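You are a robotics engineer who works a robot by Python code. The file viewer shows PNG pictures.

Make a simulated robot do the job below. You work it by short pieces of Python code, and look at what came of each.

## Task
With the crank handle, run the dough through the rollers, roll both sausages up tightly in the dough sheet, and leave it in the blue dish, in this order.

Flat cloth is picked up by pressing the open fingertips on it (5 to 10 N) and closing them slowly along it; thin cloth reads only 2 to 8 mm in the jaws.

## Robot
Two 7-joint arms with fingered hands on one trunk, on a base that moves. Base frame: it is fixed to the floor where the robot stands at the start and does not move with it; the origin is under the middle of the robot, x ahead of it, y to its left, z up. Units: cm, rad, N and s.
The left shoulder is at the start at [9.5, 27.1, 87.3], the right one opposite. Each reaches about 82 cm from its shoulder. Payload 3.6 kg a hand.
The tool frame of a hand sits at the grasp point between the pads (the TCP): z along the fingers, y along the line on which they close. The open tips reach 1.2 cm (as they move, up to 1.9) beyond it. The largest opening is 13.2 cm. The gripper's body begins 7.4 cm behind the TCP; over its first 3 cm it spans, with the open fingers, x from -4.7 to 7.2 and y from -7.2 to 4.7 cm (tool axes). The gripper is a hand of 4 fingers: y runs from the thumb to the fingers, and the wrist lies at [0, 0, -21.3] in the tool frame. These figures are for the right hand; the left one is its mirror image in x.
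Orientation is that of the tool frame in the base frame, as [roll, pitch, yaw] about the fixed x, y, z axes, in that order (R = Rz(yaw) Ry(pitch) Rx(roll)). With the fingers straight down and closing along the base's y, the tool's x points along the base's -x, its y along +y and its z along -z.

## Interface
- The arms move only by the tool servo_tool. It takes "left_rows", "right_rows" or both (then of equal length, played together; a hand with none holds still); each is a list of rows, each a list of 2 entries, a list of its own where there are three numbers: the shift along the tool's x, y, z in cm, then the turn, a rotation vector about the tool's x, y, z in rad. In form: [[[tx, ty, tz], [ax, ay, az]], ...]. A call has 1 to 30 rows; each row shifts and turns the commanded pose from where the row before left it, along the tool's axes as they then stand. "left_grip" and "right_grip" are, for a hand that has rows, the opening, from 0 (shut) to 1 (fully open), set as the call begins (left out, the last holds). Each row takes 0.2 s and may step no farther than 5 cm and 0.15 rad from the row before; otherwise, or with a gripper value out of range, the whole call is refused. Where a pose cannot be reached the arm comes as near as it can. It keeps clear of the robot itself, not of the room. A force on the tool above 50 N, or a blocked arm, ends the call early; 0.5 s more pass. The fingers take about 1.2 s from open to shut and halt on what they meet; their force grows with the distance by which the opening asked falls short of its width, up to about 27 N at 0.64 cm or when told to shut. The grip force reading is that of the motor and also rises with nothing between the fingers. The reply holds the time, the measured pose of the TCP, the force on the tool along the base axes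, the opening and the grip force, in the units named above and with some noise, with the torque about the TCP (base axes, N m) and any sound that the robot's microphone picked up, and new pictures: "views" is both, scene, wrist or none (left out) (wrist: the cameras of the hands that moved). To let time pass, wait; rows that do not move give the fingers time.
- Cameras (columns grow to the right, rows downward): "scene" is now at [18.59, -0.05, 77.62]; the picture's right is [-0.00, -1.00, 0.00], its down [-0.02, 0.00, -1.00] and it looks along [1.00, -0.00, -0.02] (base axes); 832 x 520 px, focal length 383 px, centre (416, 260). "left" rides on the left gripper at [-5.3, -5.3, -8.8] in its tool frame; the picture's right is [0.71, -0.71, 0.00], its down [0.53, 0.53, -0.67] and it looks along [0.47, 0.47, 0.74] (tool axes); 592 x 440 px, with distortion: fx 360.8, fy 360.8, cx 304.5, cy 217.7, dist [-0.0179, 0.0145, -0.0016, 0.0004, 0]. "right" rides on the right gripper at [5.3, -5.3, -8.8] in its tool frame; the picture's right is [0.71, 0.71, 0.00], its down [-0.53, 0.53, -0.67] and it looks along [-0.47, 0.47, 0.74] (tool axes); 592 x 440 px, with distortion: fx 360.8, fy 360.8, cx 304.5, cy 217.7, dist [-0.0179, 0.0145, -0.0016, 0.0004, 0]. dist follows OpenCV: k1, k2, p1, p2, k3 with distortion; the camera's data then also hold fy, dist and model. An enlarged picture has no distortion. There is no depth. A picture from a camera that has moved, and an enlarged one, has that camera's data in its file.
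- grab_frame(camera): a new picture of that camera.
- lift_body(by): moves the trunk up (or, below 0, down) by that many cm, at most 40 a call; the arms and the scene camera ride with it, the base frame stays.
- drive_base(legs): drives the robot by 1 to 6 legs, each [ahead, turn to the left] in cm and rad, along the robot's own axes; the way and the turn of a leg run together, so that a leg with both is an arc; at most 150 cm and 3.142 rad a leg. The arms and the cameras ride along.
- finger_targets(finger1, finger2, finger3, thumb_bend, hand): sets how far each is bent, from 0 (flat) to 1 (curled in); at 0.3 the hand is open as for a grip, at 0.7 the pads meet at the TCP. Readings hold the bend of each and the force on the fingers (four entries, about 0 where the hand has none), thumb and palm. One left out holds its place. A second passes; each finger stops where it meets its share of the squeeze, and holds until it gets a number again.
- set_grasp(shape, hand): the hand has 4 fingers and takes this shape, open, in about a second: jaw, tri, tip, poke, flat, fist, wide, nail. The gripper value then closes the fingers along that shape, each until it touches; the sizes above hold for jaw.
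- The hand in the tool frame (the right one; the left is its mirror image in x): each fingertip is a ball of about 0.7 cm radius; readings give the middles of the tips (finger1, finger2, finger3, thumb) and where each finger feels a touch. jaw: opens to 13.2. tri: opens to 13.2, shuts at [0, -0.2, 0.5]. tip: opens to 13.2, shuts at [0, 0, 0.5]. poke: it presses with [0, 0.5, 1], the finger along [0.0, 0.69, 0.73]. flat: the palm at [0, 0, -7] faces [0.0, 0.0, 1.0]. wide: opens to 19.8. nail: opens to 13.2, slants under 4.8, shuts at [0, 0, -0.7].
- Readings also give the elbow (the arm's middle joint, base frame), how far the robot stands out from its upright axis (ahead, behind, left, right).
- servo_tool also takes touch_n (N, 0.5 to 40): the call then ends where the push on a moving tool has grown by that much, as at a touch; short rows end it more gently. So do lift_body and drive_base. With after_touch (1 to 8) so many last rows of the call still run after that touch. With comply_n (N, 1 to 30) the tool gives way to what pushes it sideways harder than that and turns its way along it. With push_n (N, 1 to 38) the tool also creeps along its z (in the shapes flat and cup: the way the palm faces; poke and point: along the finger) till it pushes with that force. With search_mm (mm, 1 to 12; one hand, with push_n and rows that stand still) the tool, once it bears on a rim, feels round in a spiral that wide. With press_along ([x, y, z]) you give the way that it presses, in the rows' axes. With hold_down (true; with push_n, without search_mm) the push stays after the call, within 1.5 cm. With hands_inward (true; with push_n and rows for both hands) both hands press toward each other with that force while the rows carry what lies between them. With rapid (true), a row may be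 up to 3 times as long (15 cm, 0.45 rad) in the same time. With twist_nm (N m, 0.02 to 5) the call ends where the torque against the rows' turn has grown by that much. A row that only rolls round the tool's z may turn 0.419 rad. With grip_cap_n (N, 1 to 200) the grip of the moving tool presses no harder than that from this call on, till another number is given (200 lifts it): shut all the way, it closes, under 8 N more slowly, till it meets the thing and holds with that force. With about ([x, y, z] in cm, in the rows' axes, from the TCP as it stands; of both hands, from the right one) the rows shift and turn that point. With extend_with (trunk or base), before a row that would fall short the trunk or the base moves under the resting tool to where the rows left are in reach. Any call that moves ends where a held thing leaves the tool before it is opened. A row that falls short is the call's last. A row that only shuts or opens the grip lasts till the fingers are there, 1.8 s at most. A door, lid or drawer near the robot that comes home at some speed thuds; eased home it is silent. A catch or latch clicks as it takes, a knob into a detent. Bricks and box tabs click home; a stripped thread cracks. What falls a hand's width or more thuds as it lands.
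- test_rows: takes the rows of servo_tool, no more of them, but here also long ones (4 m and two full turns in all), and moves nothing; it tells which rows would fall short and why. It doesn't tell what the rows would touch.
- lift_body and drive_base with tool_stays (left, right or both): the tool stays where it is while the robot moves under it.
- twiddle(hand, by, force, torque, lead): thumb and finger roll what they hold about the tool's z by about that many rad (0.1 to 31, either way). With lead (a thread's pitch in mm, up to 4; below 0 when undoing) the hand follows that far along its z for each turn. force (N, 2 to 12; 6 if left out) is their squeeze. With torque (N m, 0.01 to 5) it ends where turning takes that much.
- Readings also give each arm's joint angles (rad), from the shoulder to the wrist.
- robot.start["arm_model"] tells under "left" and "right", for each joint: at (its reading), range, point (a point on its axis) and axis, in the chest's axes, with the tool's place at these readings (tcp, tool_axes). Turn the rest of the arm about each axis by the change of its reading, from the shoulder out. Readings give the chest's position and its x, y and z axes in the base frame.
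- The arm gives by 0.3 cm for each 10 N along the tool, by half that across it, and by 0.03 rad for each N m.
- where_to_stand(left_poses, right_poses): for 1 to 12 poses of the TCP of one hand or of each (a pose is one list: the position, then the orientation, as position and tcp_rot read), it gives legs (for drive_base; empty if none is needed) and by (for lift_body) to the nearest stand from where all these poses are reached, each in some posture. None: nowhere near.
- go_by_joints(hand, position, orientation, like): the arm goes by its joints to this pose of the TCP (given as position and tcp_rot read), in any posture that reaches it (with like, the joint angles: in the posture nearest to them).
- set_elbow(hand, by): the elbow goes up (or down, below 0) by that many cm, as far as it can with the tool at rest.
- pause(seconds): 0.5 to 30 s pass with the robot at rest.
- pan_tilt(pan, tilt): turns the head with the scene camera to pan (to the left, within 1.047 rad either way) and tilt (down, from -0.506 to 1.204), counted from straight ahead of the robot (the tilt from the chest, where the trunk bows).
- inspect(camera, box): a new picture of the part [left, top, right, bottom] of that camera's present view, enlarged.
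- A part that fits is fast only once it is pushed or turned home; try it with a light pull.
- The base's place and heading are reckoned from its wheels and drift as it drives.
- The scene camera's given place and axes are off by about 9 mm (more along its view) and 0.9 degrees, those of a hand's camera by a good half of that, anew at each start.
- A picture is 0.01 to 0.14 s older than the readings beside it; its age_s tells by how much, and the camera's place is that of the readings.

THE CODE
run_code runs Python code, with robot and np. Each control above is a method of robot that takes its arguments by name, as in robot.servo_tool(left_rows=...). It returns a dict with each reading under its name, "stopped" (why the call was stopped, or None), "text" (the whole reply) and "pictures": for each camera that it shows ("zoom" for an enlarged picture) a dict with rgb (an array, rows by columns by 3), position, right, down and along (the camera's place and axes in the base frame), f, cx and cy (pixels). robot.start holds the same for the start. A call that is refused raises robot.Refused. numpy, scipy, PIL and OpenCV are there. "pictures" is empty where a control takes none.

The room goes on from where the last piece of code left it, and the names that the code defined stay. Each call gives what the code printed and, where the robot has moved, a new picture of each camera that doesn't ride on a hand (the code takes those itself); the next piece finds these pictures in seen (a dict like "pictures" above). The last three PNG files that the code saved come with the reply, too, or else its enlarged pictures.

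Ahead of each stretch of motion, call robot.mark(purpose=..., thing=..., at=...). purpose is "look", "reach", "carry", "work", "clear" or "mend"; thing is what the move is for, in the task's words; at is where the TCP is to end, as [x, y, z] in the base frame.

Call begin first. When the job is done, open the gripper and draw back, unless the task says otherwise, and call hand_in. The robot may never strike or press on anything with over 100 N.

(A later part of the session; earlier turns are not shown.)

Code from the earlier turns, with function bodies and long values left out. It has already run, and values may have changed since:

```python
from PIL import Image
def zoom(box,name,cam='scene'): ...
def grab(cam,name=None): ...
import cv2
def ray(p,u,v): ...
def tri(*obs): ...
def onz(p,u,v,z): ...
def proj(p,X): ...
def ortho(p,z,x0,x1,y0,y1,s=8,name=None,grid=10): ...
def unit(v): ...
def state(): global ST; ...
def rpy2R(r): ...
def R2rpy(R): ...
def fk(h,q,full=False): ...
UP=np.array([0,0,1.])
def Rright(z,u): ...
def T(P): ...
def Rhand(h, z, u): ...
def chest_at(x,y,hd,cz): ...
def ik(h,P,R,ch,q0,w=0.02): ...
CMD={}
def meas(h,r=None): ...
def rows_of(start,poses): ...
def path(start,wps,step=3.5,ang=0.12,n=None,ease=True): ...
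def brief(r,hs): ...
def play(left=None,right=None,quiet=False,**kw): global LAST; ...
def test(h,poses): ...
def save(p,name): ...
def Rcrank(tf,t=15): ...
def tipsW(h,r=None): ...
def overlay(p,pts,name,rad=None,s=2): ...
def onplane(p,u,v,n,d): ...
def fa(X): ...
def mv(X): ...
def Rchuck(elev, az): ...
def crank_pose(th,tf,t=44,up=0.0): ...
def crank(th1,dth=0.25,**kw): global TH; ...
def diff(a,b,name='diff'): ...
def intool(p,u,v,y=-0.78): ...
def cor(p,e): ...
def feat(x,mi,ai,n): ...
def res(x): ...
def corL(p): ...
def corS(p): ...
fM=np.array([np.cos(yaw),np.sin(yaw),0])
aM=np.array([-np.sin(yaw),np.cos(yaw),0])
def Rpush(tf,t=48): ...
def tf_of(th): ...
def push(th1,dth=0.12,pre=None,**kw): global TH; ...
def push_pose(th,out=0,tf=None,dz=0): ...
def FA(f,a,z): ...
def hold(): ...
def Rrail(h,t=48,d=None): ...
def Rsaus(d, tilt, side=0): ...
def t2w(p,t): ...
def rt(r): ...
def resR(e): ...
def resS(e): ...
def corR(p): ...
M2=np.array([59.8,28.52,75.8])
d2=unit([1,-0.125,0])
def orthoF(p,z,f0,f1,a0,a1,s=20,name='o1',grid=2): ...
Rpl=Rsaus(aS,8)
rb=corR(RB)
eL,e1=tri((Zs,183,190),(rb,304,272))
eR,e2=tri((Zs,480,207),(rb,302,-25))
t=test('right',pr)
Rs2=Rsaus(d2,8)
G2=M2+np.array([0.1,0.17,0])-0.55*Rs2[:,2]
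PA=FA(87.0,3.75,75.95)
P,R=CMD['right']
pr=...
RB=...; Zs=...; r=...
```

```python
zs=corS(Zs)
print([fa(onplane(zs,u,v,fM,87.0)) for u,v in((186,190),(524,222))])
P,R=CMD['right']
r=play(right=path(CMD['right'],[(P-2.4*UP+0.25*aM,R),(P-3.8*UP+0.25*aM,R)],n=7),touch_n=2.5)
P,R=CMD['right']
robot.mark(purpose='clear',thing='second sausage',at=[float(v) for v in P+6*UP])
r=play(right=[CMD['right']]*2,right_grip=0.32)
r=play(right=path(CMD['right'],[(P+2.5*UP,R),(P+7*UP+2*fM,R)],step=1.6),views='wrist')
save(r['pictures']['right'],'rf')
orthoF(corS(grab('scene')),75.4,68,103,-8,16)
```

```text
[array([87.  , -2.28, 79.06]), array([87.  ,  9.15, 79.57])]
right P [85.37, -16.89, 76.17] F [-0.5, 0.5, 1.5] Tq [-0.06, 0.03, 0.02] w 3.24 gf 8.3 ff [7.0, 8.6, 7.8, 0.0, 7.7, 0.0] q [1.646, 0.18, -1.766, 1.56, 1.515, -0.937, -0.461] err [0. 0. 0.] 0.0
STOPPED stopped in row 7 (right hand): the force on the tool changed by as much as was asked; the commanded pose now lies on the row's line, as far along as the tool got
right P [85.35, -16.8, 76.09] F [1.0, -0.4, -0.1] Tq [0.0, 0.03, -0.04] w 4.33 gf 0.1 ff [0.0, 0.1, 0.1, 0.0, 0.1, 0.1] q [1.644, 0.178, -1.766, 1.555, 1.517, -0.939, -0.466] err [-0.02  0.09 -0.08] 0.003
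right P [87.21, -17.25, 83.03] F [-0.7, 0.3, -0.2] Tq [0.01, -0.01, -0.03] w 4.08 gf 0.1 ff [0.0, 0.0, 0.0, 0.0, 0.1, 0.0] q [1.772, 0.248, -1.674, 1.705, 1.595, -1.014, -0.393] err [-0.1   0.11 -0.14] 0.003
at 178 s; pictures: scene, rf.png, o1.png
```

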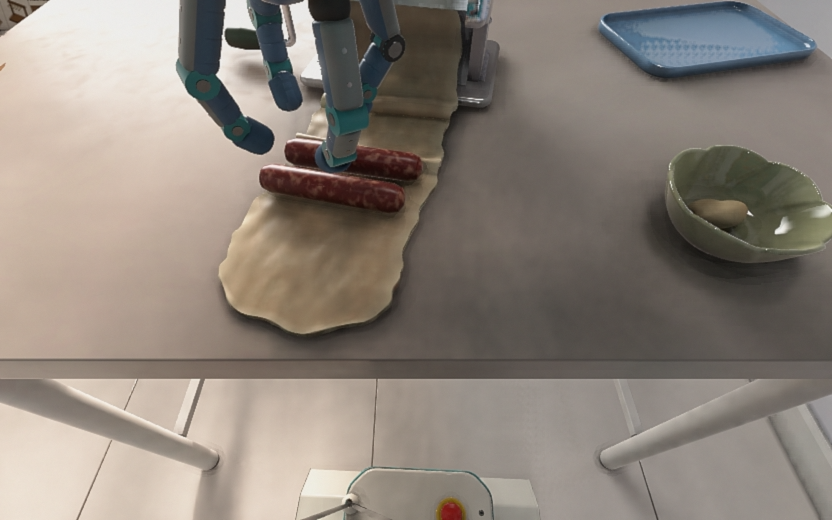

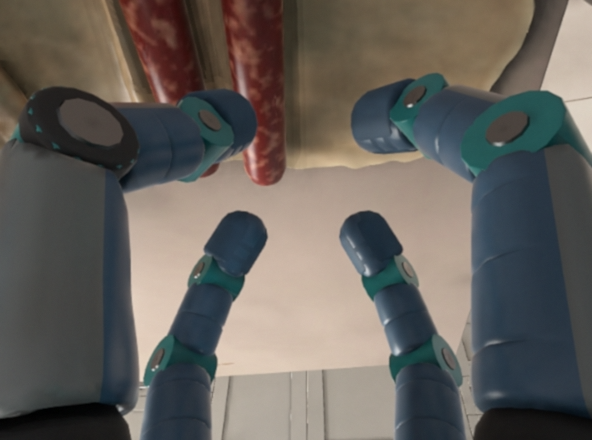

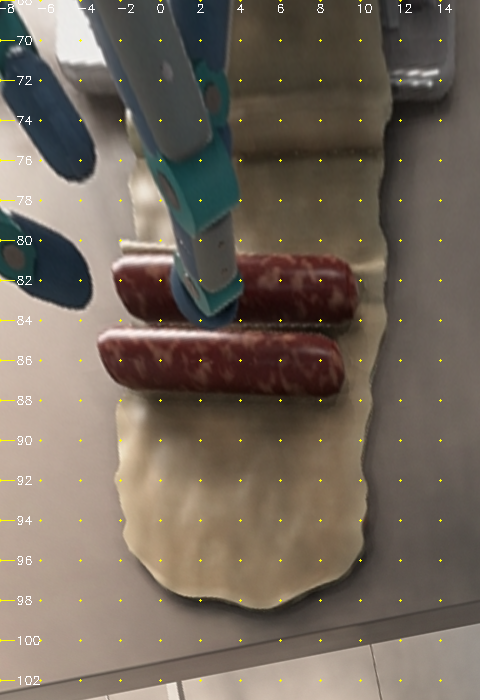

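```python
Rr=corR(r['pictures']['right']);Sx=corS(seen['scene'])
print('A left',[fa(tri((Rr,266,172),(Sx,268,178))[0])],'B left',fa(tri((Rr,207,165),(Sx,292,152))[0]))
robot.mark(purpose='reach',thing='dough sheet (its leading end)',at=[float(v) for v in FA(96,4,76)])
r=robot.drive_base(legs=[[-16,0]],tool_stays='right');LAST=r
print(r['robot x, y, heading'],r['stopped'],r['right_joint angles'],r['left_joint angles'])
for h in('left','right'): CMD[h]=meas(h)
def Rpinch(tilt=0): return Rrail('right',tilt+1e-3)
for name,poses in(('pinch',[(FA(96,4,76),Rpinch()),(FA(88,4,82),Rpinch()),(FA(80,4,76),Rpinch(8))]),('rail',[(FA(86,4,82),Rpinch(10)),(FA(82,4,78),Rpinch(48)),(FA(96,4,78),Rpinch(48)),(FA(78,4,78),Rpinch(48))])):
    print(name,test('right',poses).split('\n')[0])
Rview=Rhand('left',-UP*np.cos(0.7)+aM*np.sin(0.7),-aM)
print(test('left',[(FA(87,-12,78),Rview)]))
```

```text
A left [array([86.89, -1.45, 76.21])] B left [84.11 -0.47 76.66]
[137.32, -13.95, 3.051] None [1.644, 0.134, -1.576, 0.983, 1.766, -1.168, -1.056] [2.122, 1.091, -2.555, 1.859, -0.85, 0.457, 3.014]
pinch right hand would fall short: row 3 (row 3: the arm would meet the robot's body; short by 8.0 cm and 0.105 rad; the last pose is in reach with the trunk moved by -20.0 cm; with extend_with the robot looks for a place from which the rows are in reach)
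rail every row is in reach
every row is in reach
left fingertips at the last pose, as now bent (base frame): [[84.2, -34.9, 75.5], [82.9, -33.3, 80.9], [79.4, -29.0, 79.5], [81.8, -32.0, 77.5]]
at 182 s; pictures: scene
```

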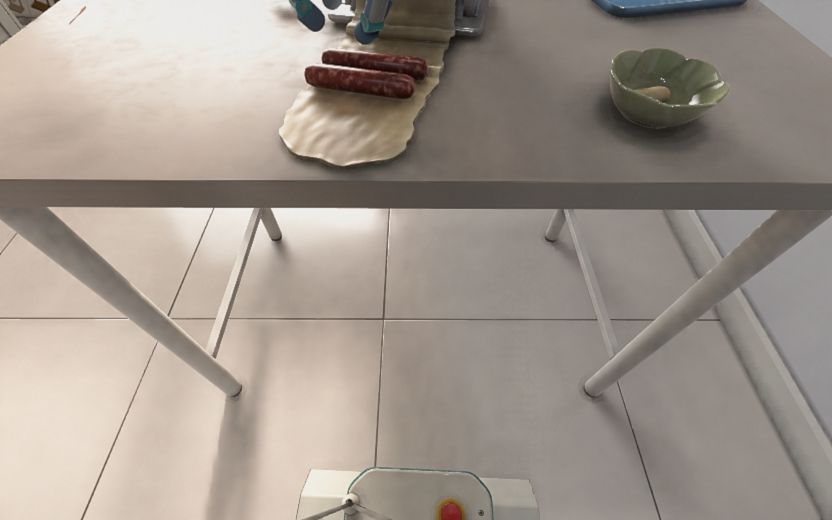

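```python
r=robot.set_grasp(shape='jaw',hand='left');r=robot.set_grasp(shape='tip',hand='right');LAST=r
print(r['right_fingertips'])
for h in('left','right'): CMD[h]=meas(h)
pl=path(CMD['left'],[(FA(87,-15,79),Rview)],step=2.5,ang=0.12)
pr=path(CMD['right'],[(FA(96,4.2,79),Rpinch())],step=2.5,ang=0.14)
n=max(len(pl),len(pr));pl=path(CMD['left'],[(FA(87,-15,79),Rview)],n=n);pr=path(CMD['right'],[(FA(96,4.2,79),Rpinch())],n=n)
tl_,tr_=test('left',pl),test('right',pr);print(tl_,tr_)
if tl_.startswith('every') and tr_.startswith('every'):
    r=play(left=pl,right=pr,right_grip=0.25,grip_cap_n=200,views='wrist')
    r2=robot.pan_tilt(pan=0.08,tilt=0.62);LAST=r2
    save(r['pictures']['left'],'lg1');save(r['pictures']['right'],'rf');print(r2['right_fingertips'])
```

```text
[[9.23, -0.03, -0.61], [-0.03, 7.1, 0.6], [-9.13, 0.0, -0.51], [0.01, -7.0, 0.64]]
every row is in reach
left fingertips at the last pose, as now bent (base frame): [[85.2, -39.9, 75.2], [87.0, -32.3, 81.9], [77.0, -29.8, 81.9], [75.2, -37.5, 75.3]] every row is in reach
right fingertips at the last pose, as now bent (base frame): [[92.0, -27.6, 79.5], [87.3, -16.9, 78.3], [96.3, -9.8, 79.4], [101.0, -20.3, 78.3]]
left P [81.1, -35.16, 78.83] F [0.0, -0.1, 0.1] Tq [0.0, -0.01, -0.01] w 13.16 gf 0.1 ff [0.1, 0.1, 0.1, 0.1, 0.1, 0.0] q [1.23, 0.93, -1.541, 1.042, -0.663, 1.114, 0.627] err [ 0.12 -0.01 -0.17] 0.004
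right P [94.18, -18.64, 78.92] F [0.1, 0.3, -0.4] Tq [0.01, 0.03, 0.01] w 3.33 gf 0.1 ff [0.0, 0.0, 0.0, 0.0, 0.0, 0.0] q [1.73, 0.051, -1.78, 1.145, 1.838, -1.11, 1.503] err [-0.09 -0.01 -0.08] 0.002
[[9.29, 0.04, -0.58], [0.0, 2.2, 0.5], [-9.62, 0.01, -0.84], [-0.02, -2.33, 0.51]]
at 190 s; pictures: scene, lg1.png, rf.png
```

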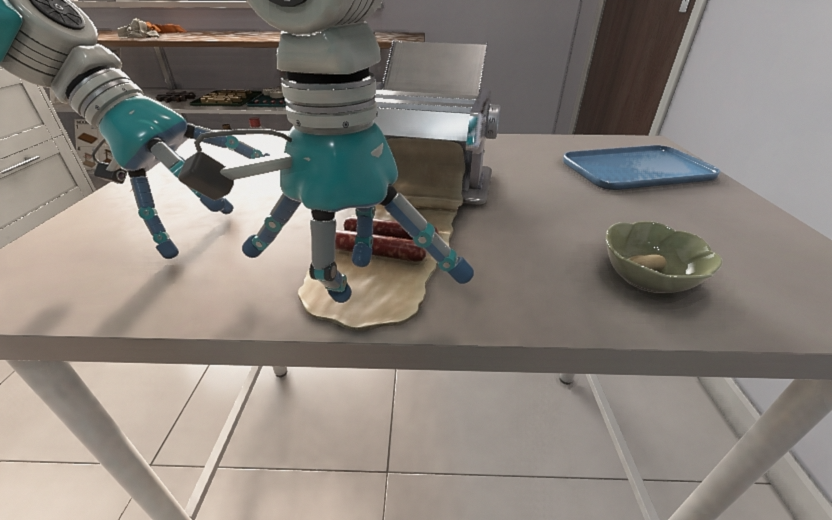

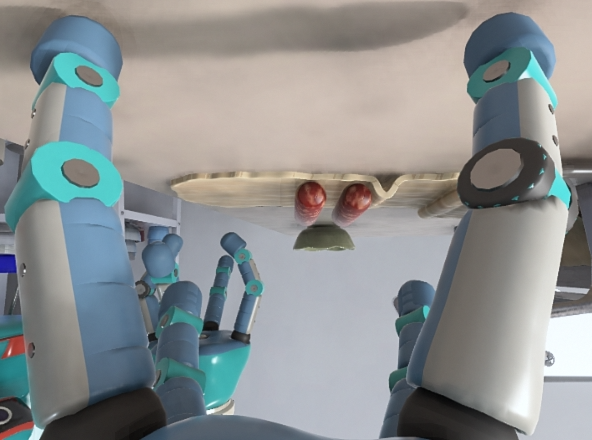

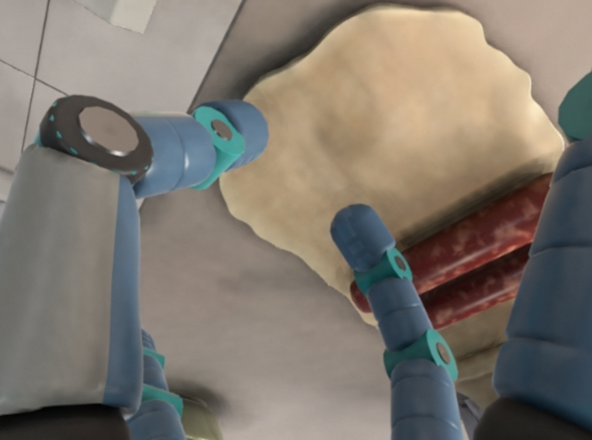

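```python
def side(name='side',f0=72,f1=100,z0=72.5,z1=86,a=-2.3,s=36,pts=None):
    p0=corL(grab('left'))
    uv=np.array([proj(p0,FA(f,a,z)) for f in(f0,f1) for z in(z0,z1)])
    box=[int(max(0,uv[:,0].min())),int(max(0,uv[:,1].min())),int(min(591,uv[:,0].max())),int(min(439,uv[:,1].max()))]
    p=corL(robot.inspect(camera='left',box=box)['pictures']['zoom'])
    H=int((z1-z0)*s);W=int((f1-f0)*s)
    zs=z1-(np.arange(H)+.5)/s; fs=f0+(np.arange(W)+.5)/s
    X=(fs[None,:,None]*fM+a*aM+zs[:,None,None]*UP).reshape(-1,3)
    uv=proj(p,X)
    im=cv2.remap(np.ascontiguousarray(p['rgb']),uv[0].reshape(H,W).astype('f4'),uv[1].reshape(H,W).astype('f4'),cv2.INTER_CUBIC)
    for z in np.arange(np.ceil(z0),z1,1):
        r_=int((z1-z)*s);cv2.putText(im,'%g'%z,(2,r_+4),0,0.4,(255,255,0),1)
        for f in np.arange(np.ceil(f0)+1,f1,1): cv2.circle(im,(int((f-f0)*s),r_),1,(255,255,0) if f%2==0 else (90,90,0),-1)
    for f in np.arange(np.ceil(f0/2)*2,f1,2): cv2.putText(im,'%g'%f,(int((f-f0)*s)-8,H-4),0,0.45,(255,255,0),1)
    for X in (pts or []):
        q=fa(X);cv2.circle(im,(int((q[0]-f0)*s),int((z1-q[2])*s)),int(0.7*s),(0,255,255),1)
    Image.fromarray(im).save(name+'.png');return p
tp=tipsW('right');print([fa(t) for t in tp])
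side(pts=[tp[1],tp[3]])
orthoF(corR(grab('right')),74.3,80,103,-8,16,name='o1')
orthoF(corS(grab('scene')),74.3,72,103,-8,16,name='o2')
```

```text
[array([95.86, -5.13, 79.5 ]), array([93.72,  4.17, 78.42]), array([95.92, 13.78, 79.76]), array([98.25,  4.18, 78.41])]
at 190 s; pictures: side.png, o1.png, o2.png
```

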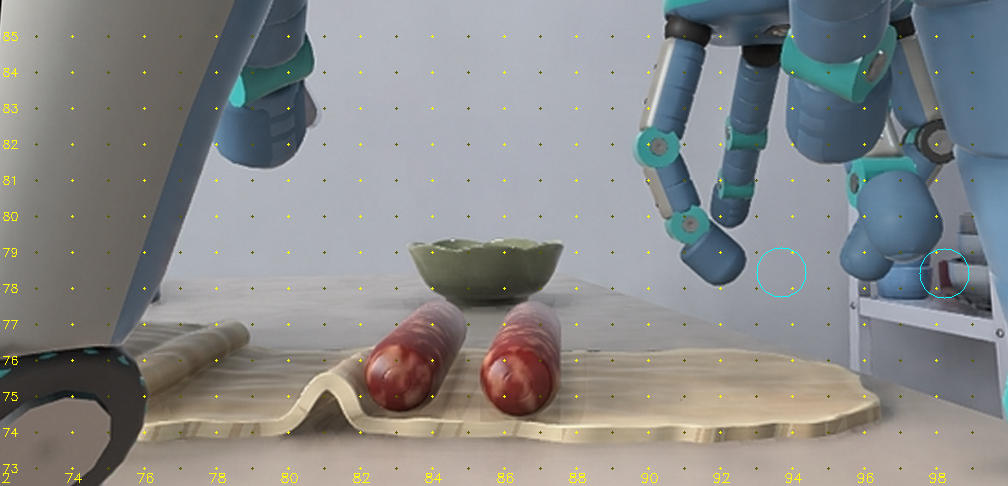

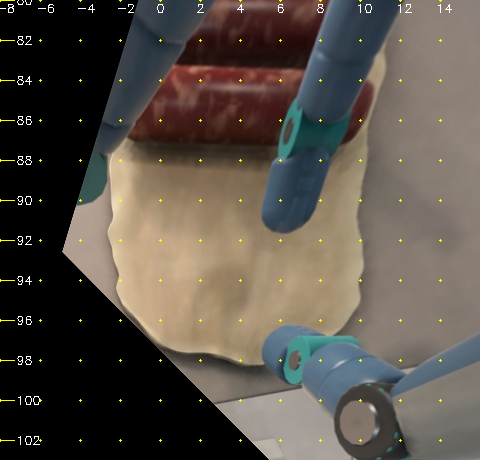

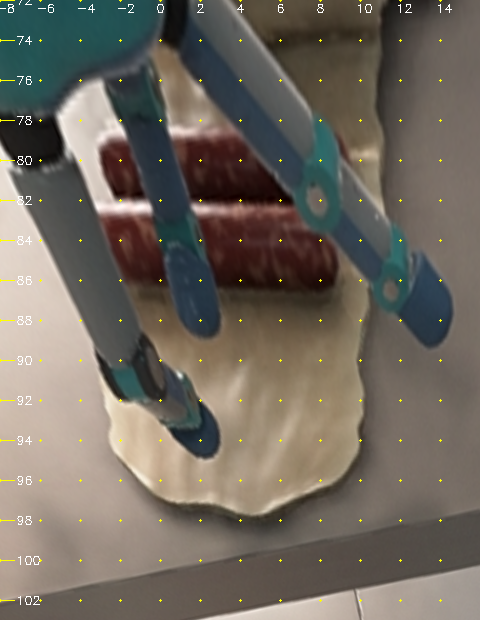

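```python
robot.mark(purpose='reach',thing='dough sheet (its leading end)',at=[float(v) for v in FA(95.3,4.1,75.6)])
CMD['right']=meas('right')
r=play(right=path(CMD['right'],[(FA(95.35,4.1,76.6),Rpinch()),(FA(95.35,4.1,75.0),Rpinch())],n=6),right_grip=0.28,touch_n=3)
print([fa(t) for t in tipsW('right')])
r=play(right=[CMD['right']]*3,push_n=5)
robot.mark(purpose='work',thing='dough sheet (pinch its end)',at=[float(v) for v in FA(95.3,4.1,75.6)])
r=play(right=[CMD['right']]*8,push_n=5,right_grip=0.0,grip_cap_n=7.5,views='wrist')
print(r['right_fingertips'],r.get('right_touch'))
save(r['pictures']['right'],'rf');side(f0=76,f1=104);
```

```text
right P [93.59, -18.42, 75.48] F [-0.1, 0.2, 0.7] Tq [0.01, 0.01, 0.02] w 3.68 gf 0.0 ff [0.1, 0.0, 0.0, 0.0, 0.0, 0.0] q [1.651, 0.002, -1.803, 1.051, 1.803, -1.089, 1.463] err [0. 0. 0.] 0.0
STOPPED stopped in row 6 (right hand): the force on the tool changed by as much as was asked; the commanded pose now lies on the row's line, as far along as the tool got
[array([95.24, -5.05, 76.06]), array([92.81,  4.27, 74.96]), array([95.29, 13.86, 76.32]), array([97.72,  4.25, 74.96])]
right P [93.55, -18.45, 75.43] F [0.5, 0.5, 4.8] Tq [0.0, 0.0, 0.02] w 3.79 gf 0.1 ff [0.0, 0.1, 0.0, 0.0, 0.1, 0.0] q [1.649, 0.0, -1.803, 1.049, 1.799, -1.087, 1.463] err [0. 0. 0.] 0.0
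right P [93.53, -18.46, 75.47] F [0.0, 0.2, 3.7] Tq [0.02, 0.07, 0.02] w 0.93 gf 7.5 ff [0.0, 0.1, 0.0, 0.1, 0.0, 0.1] q [1.649, 0.0, -1.801, 1.049, 1.798, -1.089, 1.464] err [0. 0. 0.] 0.0
[[9.29, 0.04, -0.58], [0.0, 2.28, 0.6], [-9.62, 0.01, -0.84], [0.0, 0.02, 0.48]] None
at 196 s; pictures: scene, rf.png, side.png
```

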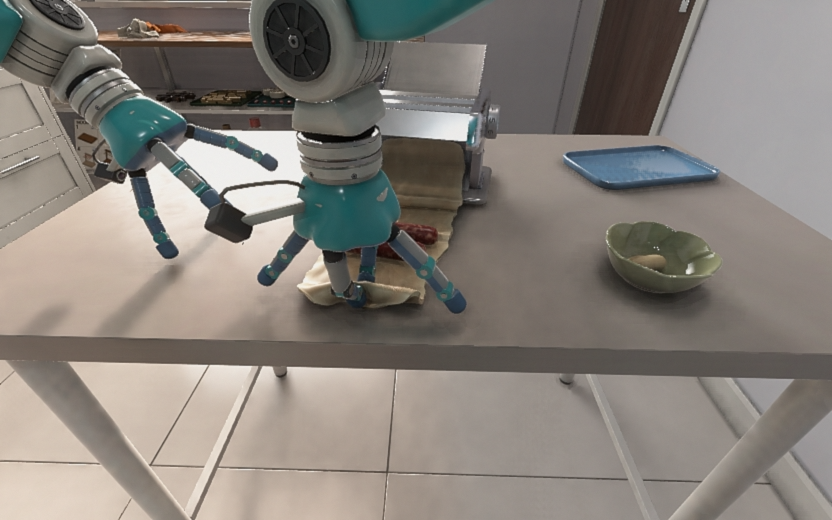

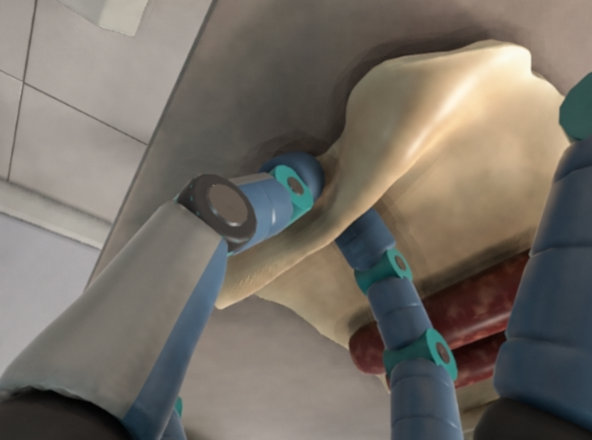

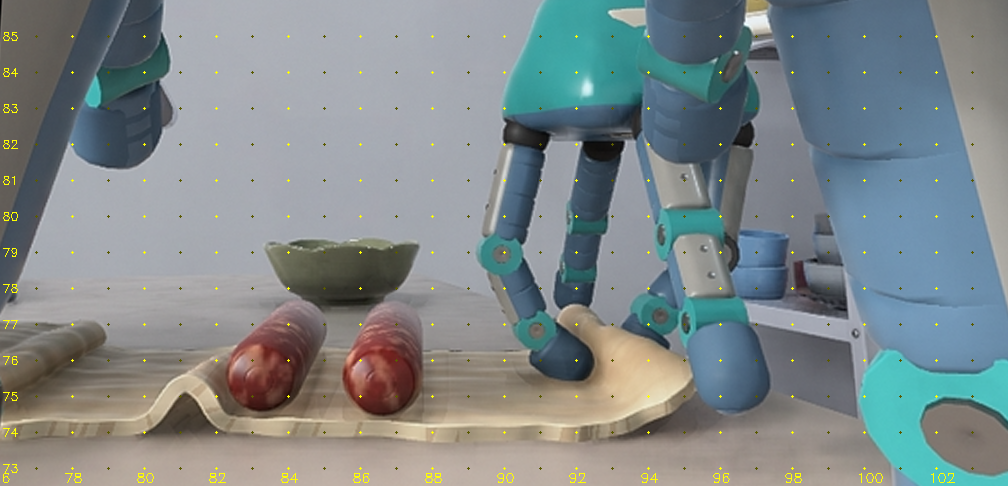

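```python
PT=np.array([0,1.15,0.55])
def pp_(f,z,tilt,a=4.15):
    R=Rpinch(tilt);return FA(f,a,z)-R@PT,R
CMD['right']=meas('right')
way=[pp_(93.6,77.0,0),pp_(91.8,79.4,3),pp_(87.7,81.2,10),pp_(84.0,80.1,18),pp_(82.4,78.7,23),pp_(80.4,78.2,26)]
print(test('right',way).split('\n')[0])
robot.mark(purpose='work',thing='dough sheet (fold it over both sausages)',at=[float(v) for v in way[-1][0]])
r=play(right=path(CMD['right'],way[:3],step=0.8),right_grip=0.0,grip_cap_n=11,views='wrist')
print(r['right_fingertips'])
save(r['pictures']['right'],'rf');side(f0=74,f1=100);
```

```text
every row is in reach
right P [87.47, -17.06, 81.25] F [0.4, 0.8, -0.8] Tq [0.03, 0.01, 0.01] w 0.91 gf 10.8 ff [0.0, 0.0, 0.0, 0.0, 0.0, 0.0] q [1.751, 0.049, -1.777, 1.026, 1.723, -1.122, 1.45] err [ 0.08 -0.06 -0.29] 0.008
[[7.51, 0.03, 0.38], [0.07, 1.86, 0.44], [-7.64, -0.07, 0.34], [-0.01, 0.13, 0.29]]
at 199 s; pictures: scene, rf.png, side.png
```

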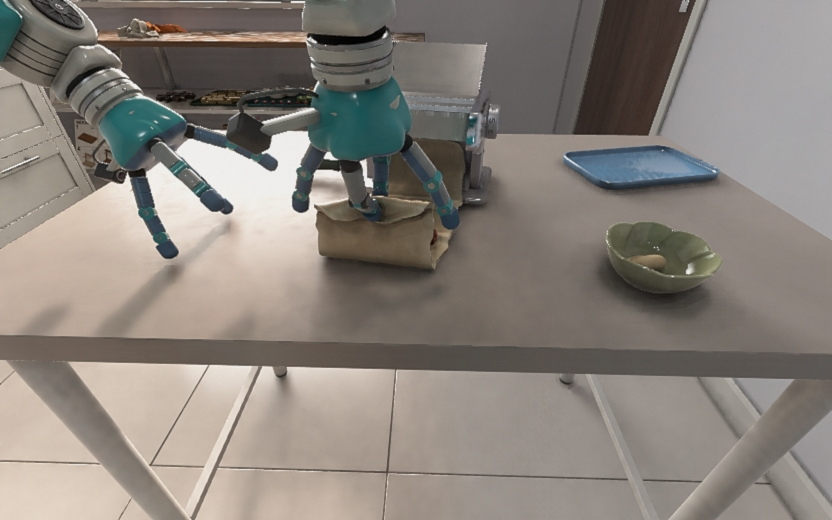

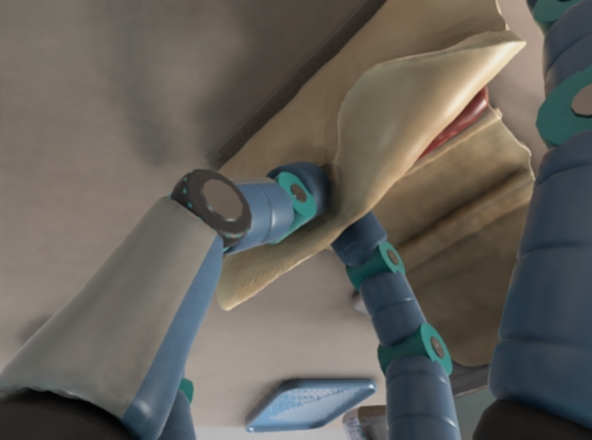

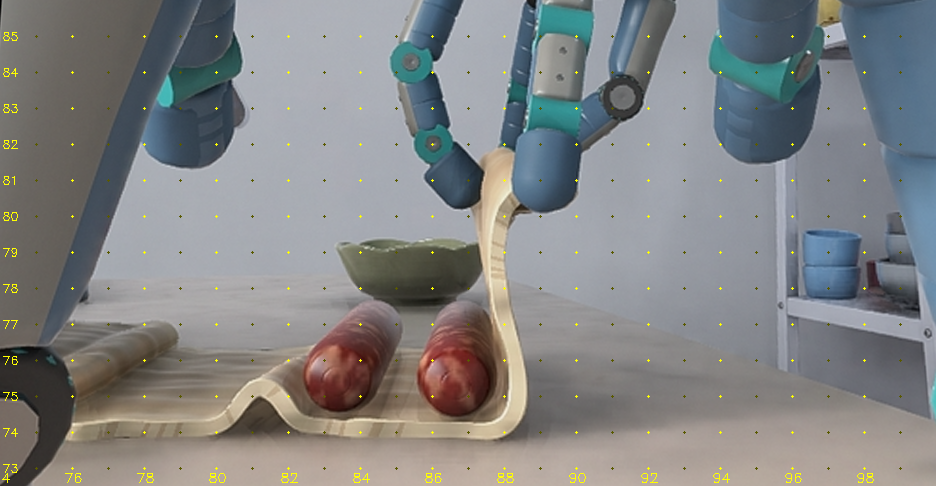

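```python
PT=np.array([0,1.0,0.4]);CMD['right']=meas('right')
way=[pp_(84.0,80.2,18),pp_(82.2,78.8,23),pp_(80.6,78.2,26)]
r=play(right=path(CMD['right'],way,step=0.7),views='wrist')
print(r['right_fingertips'])
save(r['pictures']['right'],'rf');side(f0=74,f1=96,s=44,z1=84);
```

```text
right P [80.3, -15.22, 78.32] F [-0.2, 0.0, 0.6] Tq [0.0, 0.01, 0.02] w 0.87 gf 10.8 ff [0.0, 0.0, 0.0, 0.0, 0.0, 0.1] q [1.663, -0.035, -1.822, 0.841, 1.403, -1.051, 1.511] err [-0.04  0.07  0.2 ] 0.005
[[7.51, 0.03, 0.38], [0.07, 1.86, 0.44], [-7.64, -0.07, 0.34], [-0.08, 0.3, 0.27]]
at 202 s; pictures: scene, rf.png, side.png
```

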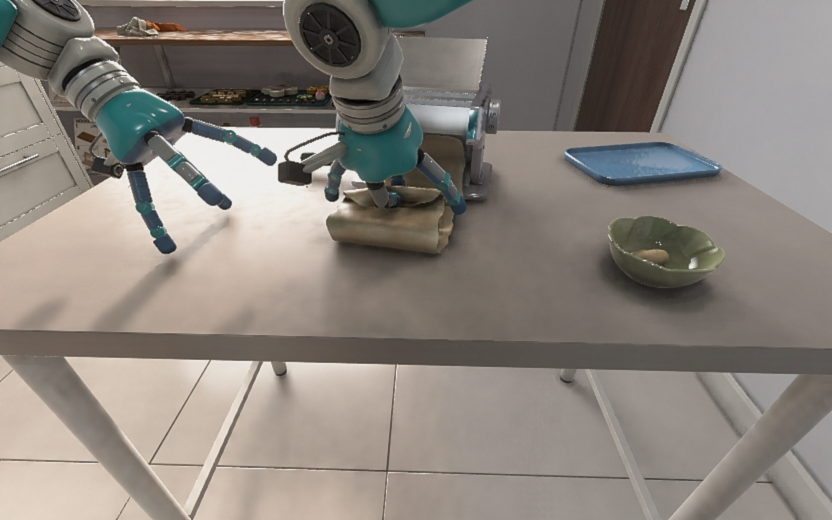

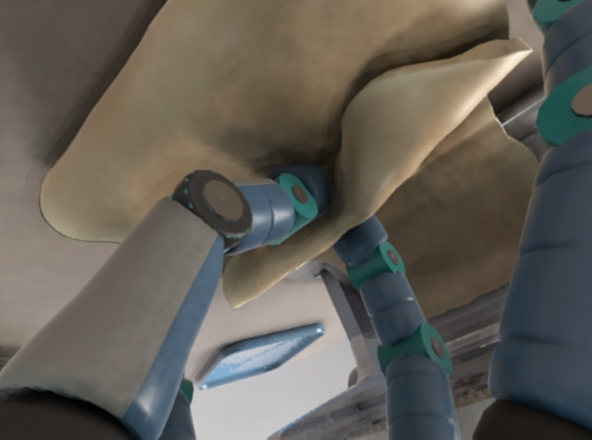

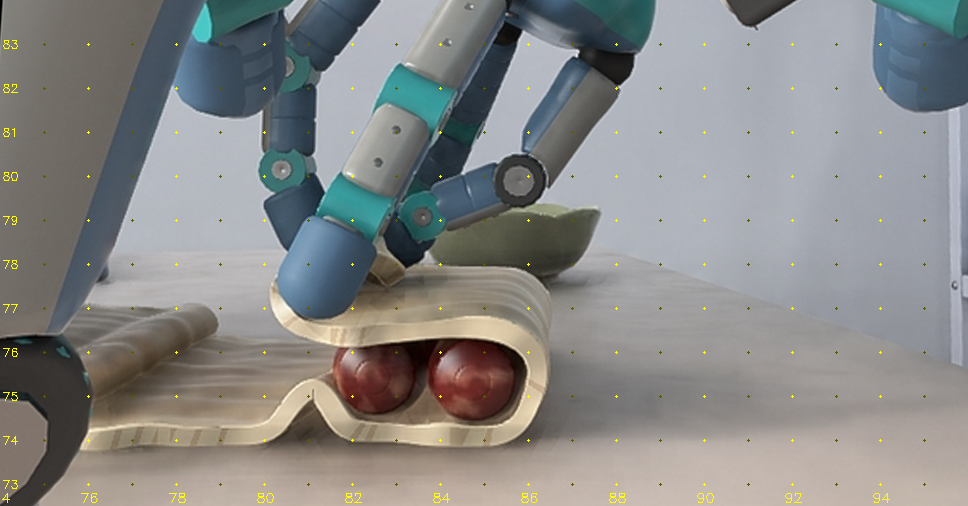

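```python
robot.mark(purpose='clear',thing='dough sheet (its folded end)',at=[float(v) for v in FA(83,4.1,82)])
r=robot.finger_targets(finger2=0.5,hand='right');LAST=r;print(r['right_fingertips'])
P,R=CMD['right']
r=play(right=path(CMD['right'],[(P+0.8*fM+0.5*UP,R),(P+2.2*fM+3.5*UP,R)],step=0.9),views='wrist')
print(r['right_fingertips'])
save(r['pictures']['right'],'rf');side(f0=74,f1=96,s=44,z1=84);zoom([300,160,490,280],'zs');
```

```text
[[7.51, 0.03, 0.38], [0.05, 3.36, 0.51], [-7.64, -0.07, 0.34], [-0.02, 1.09, -0.23]]
right P [82.62, -15.77, 81.73] F [-0.9, -0.3, -0.2] Tq [0.01, -0.01, -0.02] w 6.11 gf 0.0 ff [0.0, 0.1, 0.0, 0.0, 0.1, 0.0] q [1.751, 0.047, -1.789, 1.054, 1.393, -1.112, 1.628] err [0.14 0.04 0.11] 0.008
[[7.51, 0.03, 0.38], [0.03, 3.9, 0.51], [-7.64, -0.07, 0.34], [-0.02, 1.09, -0.23]]
at 205 s; pictures: scene, rf.png, side.png, zs.png
```

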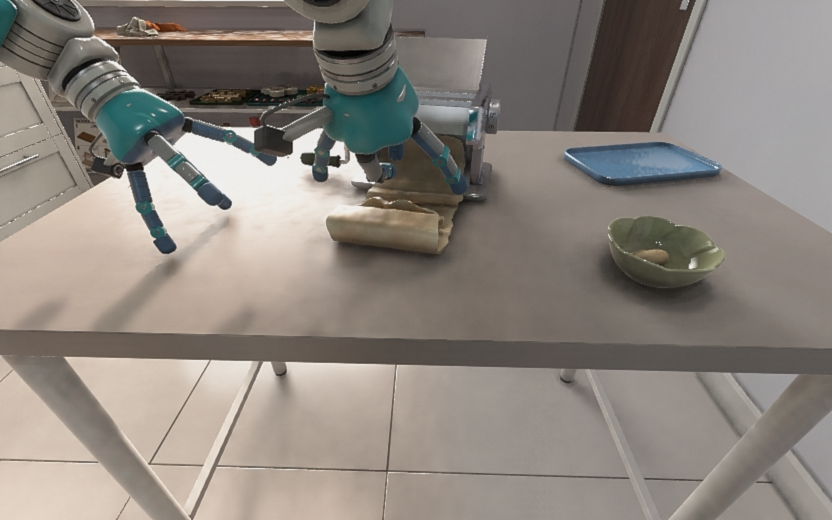

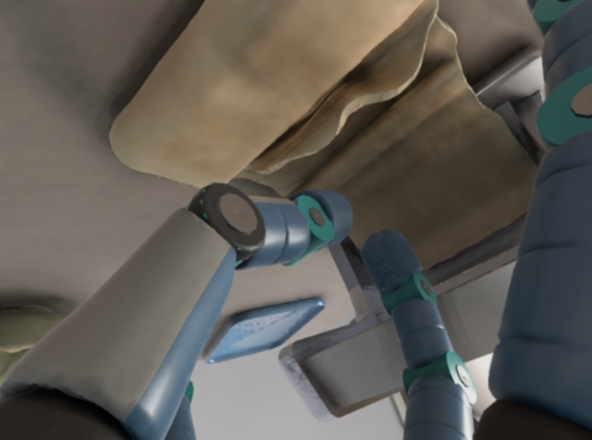

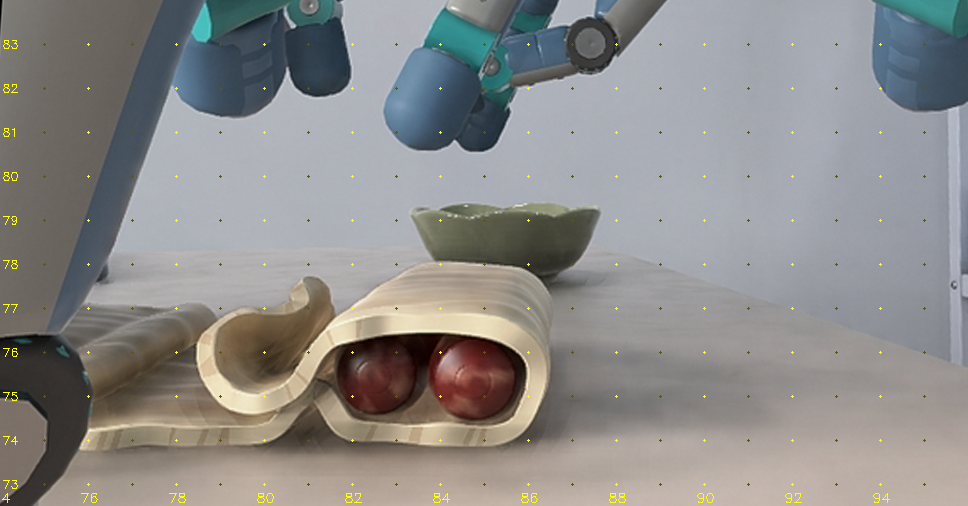

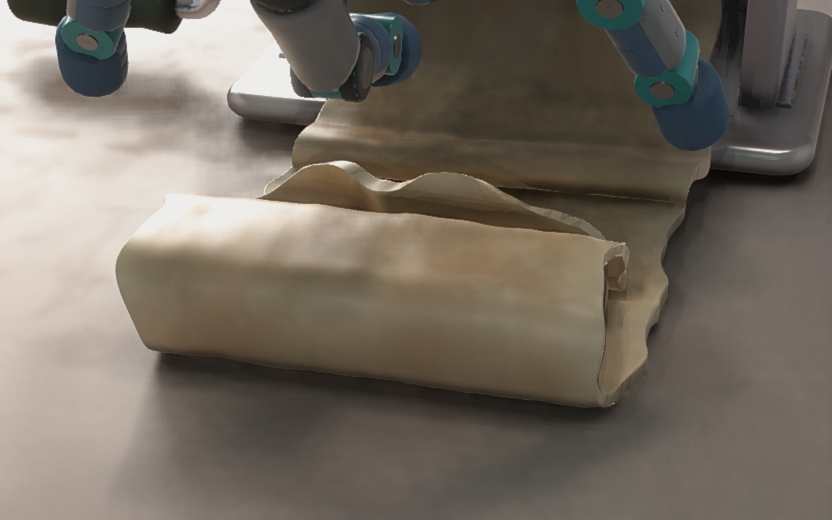

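```python
PT=np.array([0,0,0.5]);CMD['right']=meas('right')
robot.mark(purpose='reach',thing='sausages wrapped in the dough sheet',at=[float(v) for v in pp_(83.9,76.1,17)[0]])
way=[pp_(84.0,79.5,19,a=3.9),pp_(83.9,76.15,17,a=3.9)]
print(test('right',way+[pp_(93,76.3,12)]).split('\n')[0])
r=play(right=path(CMD['right'],way[:1],n=5),right_grip=0.44,grip_cap_n=5)
r=play(right=path(CMD['right'],way[1:],n=6),touch_n=3)
print(r['right_fingertips'])
side(f0=74,f1=96,s=44,z1=84,name='s0')
r=play(right=[CMD['right']]*3,right_grip=0.25,grip_cap_n=5,views='wrist')
print(r['right_fingertips'],r.get('right_touch'))
save(r['pictures']['right'],'rf');side(f0=74,f1=96,s=44,z1=84);
```

```text
every row is in reach
right P [82.67, -16.14, 79.99] F [-0.3, -0.2, 0.7] Tq [0.01, 0.01, 0.01] w 5.68 gf 0.1 ff [0.0, 0.0, 0.0, 0.0, 0.0, 0.1] q [1.681, 0.009, -1.726, 0.899, 1.494, -1.126, 1.45] err [-0.03 -0.02  0.02] 0.008
right P [82.41, -16.17, 76.48] F [0.2, -0.4, 0.7] Tq [0.01, -0.04, 0.0] w 5.68 gf 0.0 ff [0.0, 0.0, 0.1, 0.0, 0.1, 0.0] q [1.6, -0.061, -1.726, 0.754, 1.489, -1.107, 1.367] err [-0.17 -0.08 -0.15] 0.005
[[9.6, 0.04, -0.84], [0.0, 3.56, 0.51], [-9.52, -0.02, -0.87], [0.05, -3.56, 0.55]]
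right P [82.58, -16.05, 76.65] F [0.7, 0.1, 1.7] Tq [0.03, -0.03, -0.04] w 4.58 gf 5.3 ff [0.1, 0.0, 0.1, 0.0, 0.1, 0.0] q [1.602, -0.059, -1.726, 0.757, 1.489, -1.107, 1.368] err [-0.    0.04  0.02] 0.006
[[9.14, -0.03, -0.48], [0.01, 2.92, 0.45], [-9.12, -0.05, -0.49], [0.02, -2.96, 0.5]] None
at 210 s; pictures: scene, s0.png, rf.png, side.png
```

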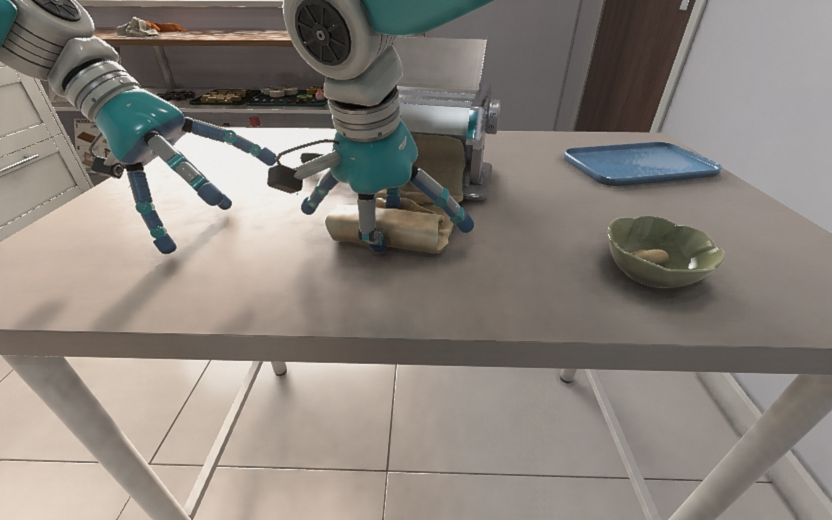

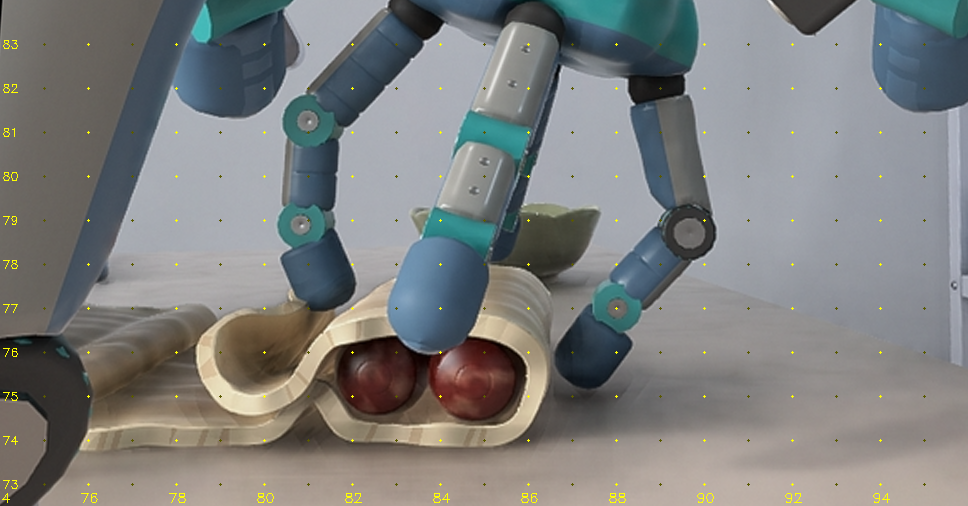

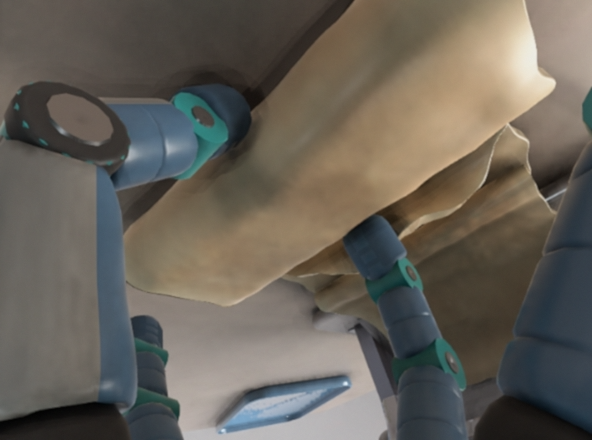

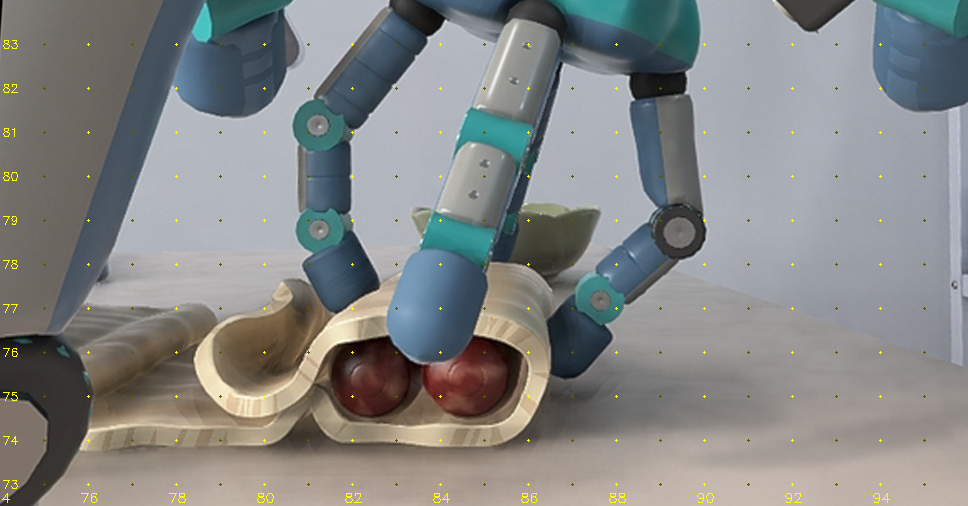

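```python
P,R=CMD['right']
robot.mark(purpose='work',thing='dough sheet (draw it out with the wrapped sausages)',at=[float(v) for v in P+9*fM])
r=play(right=path(CMD['right'],[(P+9*fM,R)],step=0.7),views='wrist')
print(r['right_fingertips'])
save(r['pictures']['right'],'rf');side(f0=76,f1=100,s=42,z1=84);zoom([280,140,520,320],'zs');
```

```text
right P [91.08, -18.29, 76.71] F [-2.1, 0.3, 2.7] Tq [-0.03, 0.1, 0.0] w 4.52 gf 5.2 ff [0.1, 0.0, 0.1, 0.0, 0.0, 0.0] q [1.658, 0.031, -1.744, 1.225, 1.367, -1.145, 1.777] err [-0.25 -0.07  0.08] 0.008
[[8.59, -0.04, 0.01], [0.04, 3.11, 0.55], [-7.83, 0.04, 0.17], [-0.09, -2.6, 0.48]]
at 213 s; pictures: scene, rf.png, side.png, zs.png
```

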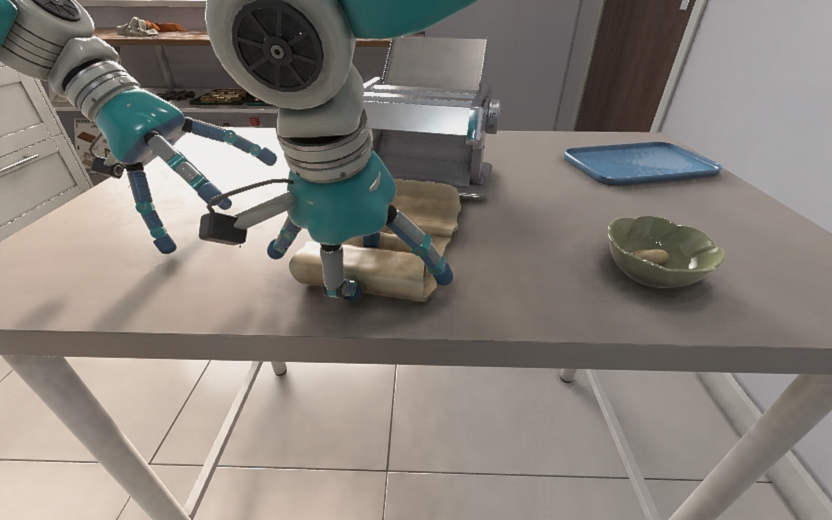

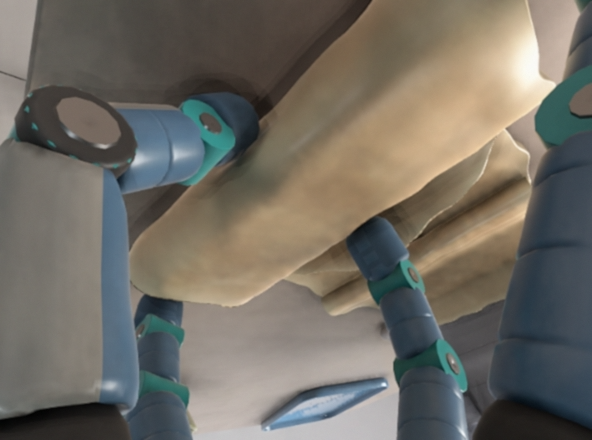

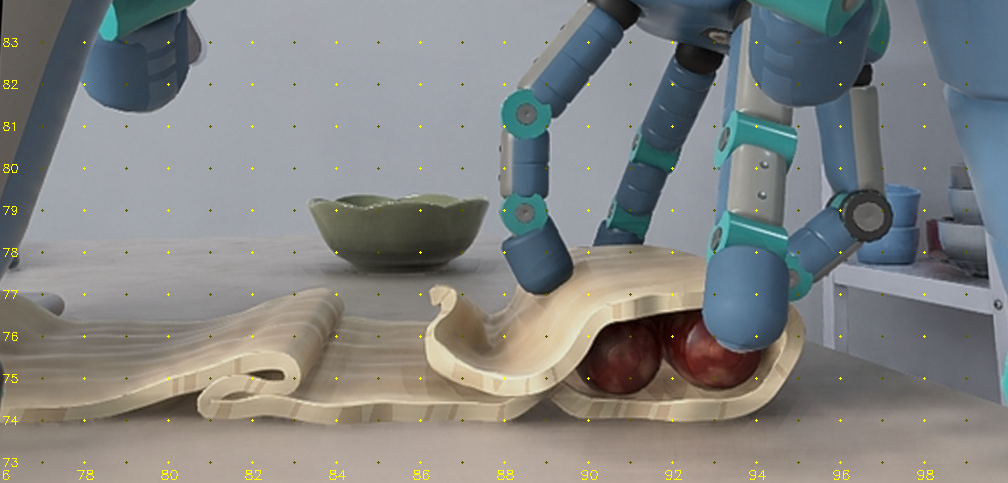

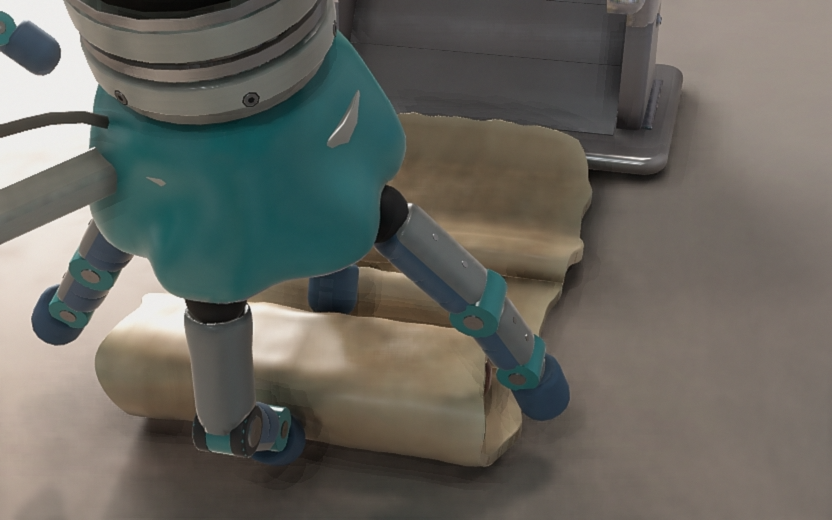

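```python
zl=unit(-UP-np.tan(np.radians(25))*fM+np.tan(np.radians(28))*aM)
Rh=Rhand('left',zl,-aM)
def lp(f,a,z): return FA(f,a,z)-Rh@np.array([0,0,0.5]),Rh
robot.mark(purpose='reach',thing='dough sheet (pin its tail)',at=[float(v) for v in lp(78.2,3.6,75.3)[0]])
CMD['left']=meas('left');P,R=CMD['left']
pl=path(CMD['left'],[(P+1.5*UP-2*fM+3*aM,R),lp(78.8,-2,79),lp(78.2,3.6,77)],step=1.8)
t=test('left',pl);print(t.split('\n')[0])
if t.startswith('every'):
    r=play(left=pl,left_grip=0.03,grip_cap_n=200,views='wrist')
    print([fa(t) for t in tipsW('left')]);save(r['pictures']['left'],'lg1')
```

```text
every row is in reach
left P [76.85, -15.29, 77.6] F [-0.2, -1.6, 0.8] Tq [-0.04, 0.0, -0.01] w 5.81 gf 0.0 ff [0.1, 0.0, 0.1, 0.0, 0.0, 0.1] q [1.545, 0.588, -1.906, 1.25, -1.157, 0.361, 1.292] err [-0.12 -0.04  0.19] 0.004
[array([79.94,  1.14, 74.97]), array([80.54,  5.52, 77.09]), array([77.23,  4.6 , 78.19]), array([74.74,  0.8 , 77.34])]
at 216 s; pictures: scene, lg1.png
```

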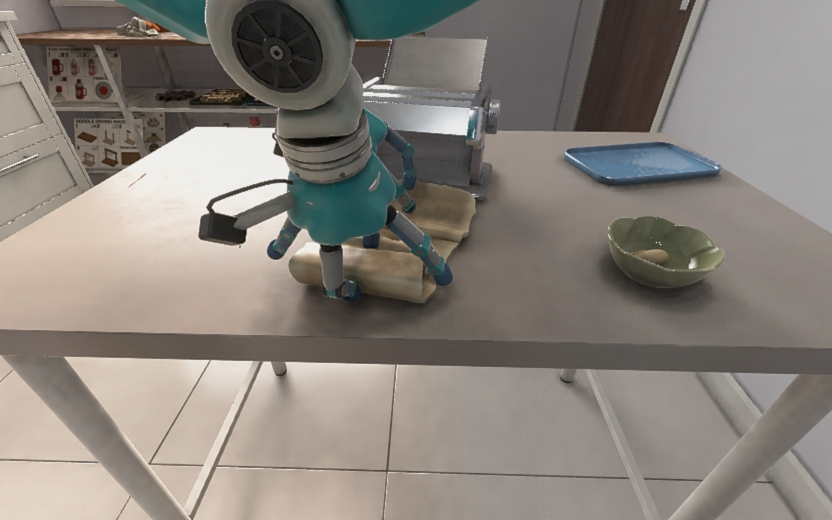

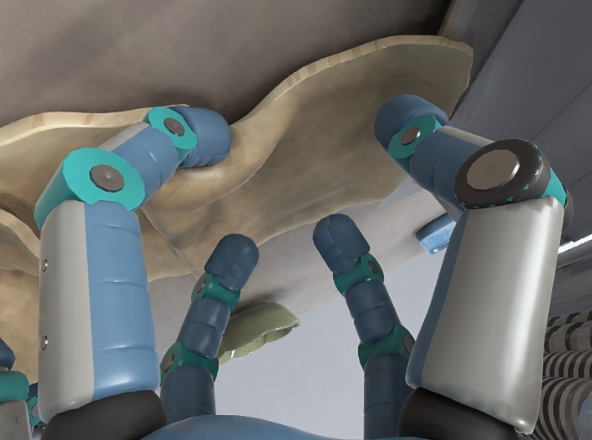

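```python
r=robot.pause(seconds=0.5);LAST=r
brief(r,['left','right']);print([fa(t) for t in tipsW('left')],r['left_fingertips'])
grab('left','lg1');grab('right','rf');zoom([280,140,520,320],'zs');
```

```text
left P [76.87, -15.29, 77.56] F [-0.5, -0.9, -0.2] Tq [-0.03, 0.01, -0.02] w 2.72 gf 0.0 ff [0.0, 0.0, 0.1, 0.0, 0.0, 0.0] q [1.543, 0.588, -1.904, 1.25, -1.155, 0.36, 1.29] err [-0.1  -0.04  0.15] 0.003
right P [91.08, -18.33, 76.66] F [-1.2, 0.6, 3.2] Tq [0.0, 0.07, -0.06] w 4.52 gf 4.5 ff [0.0, 0.1, 0.0, 0.0, 0.1, 0.1] q [1.656, 0.03, -1.744, 1.222, 1.367, -1.145, 1.775] err [-0.25 -0.11  0.03] 0.01
[array([78.84,  2.63, 76.27]), array([78.81,  4.28, 76.99]), array([77.75,  4.11, 77.5 ]), array([75.93,  1.68, 77.21])] [[-1.46, 0.0, 0.54], [0.02, 1.01, 0.69], [0.75, 0.08, 0.6], [-0.04, -2.87, 0.48]]
at 219 s; pictures: scene, lg1.png, rf.png, zs.png
```

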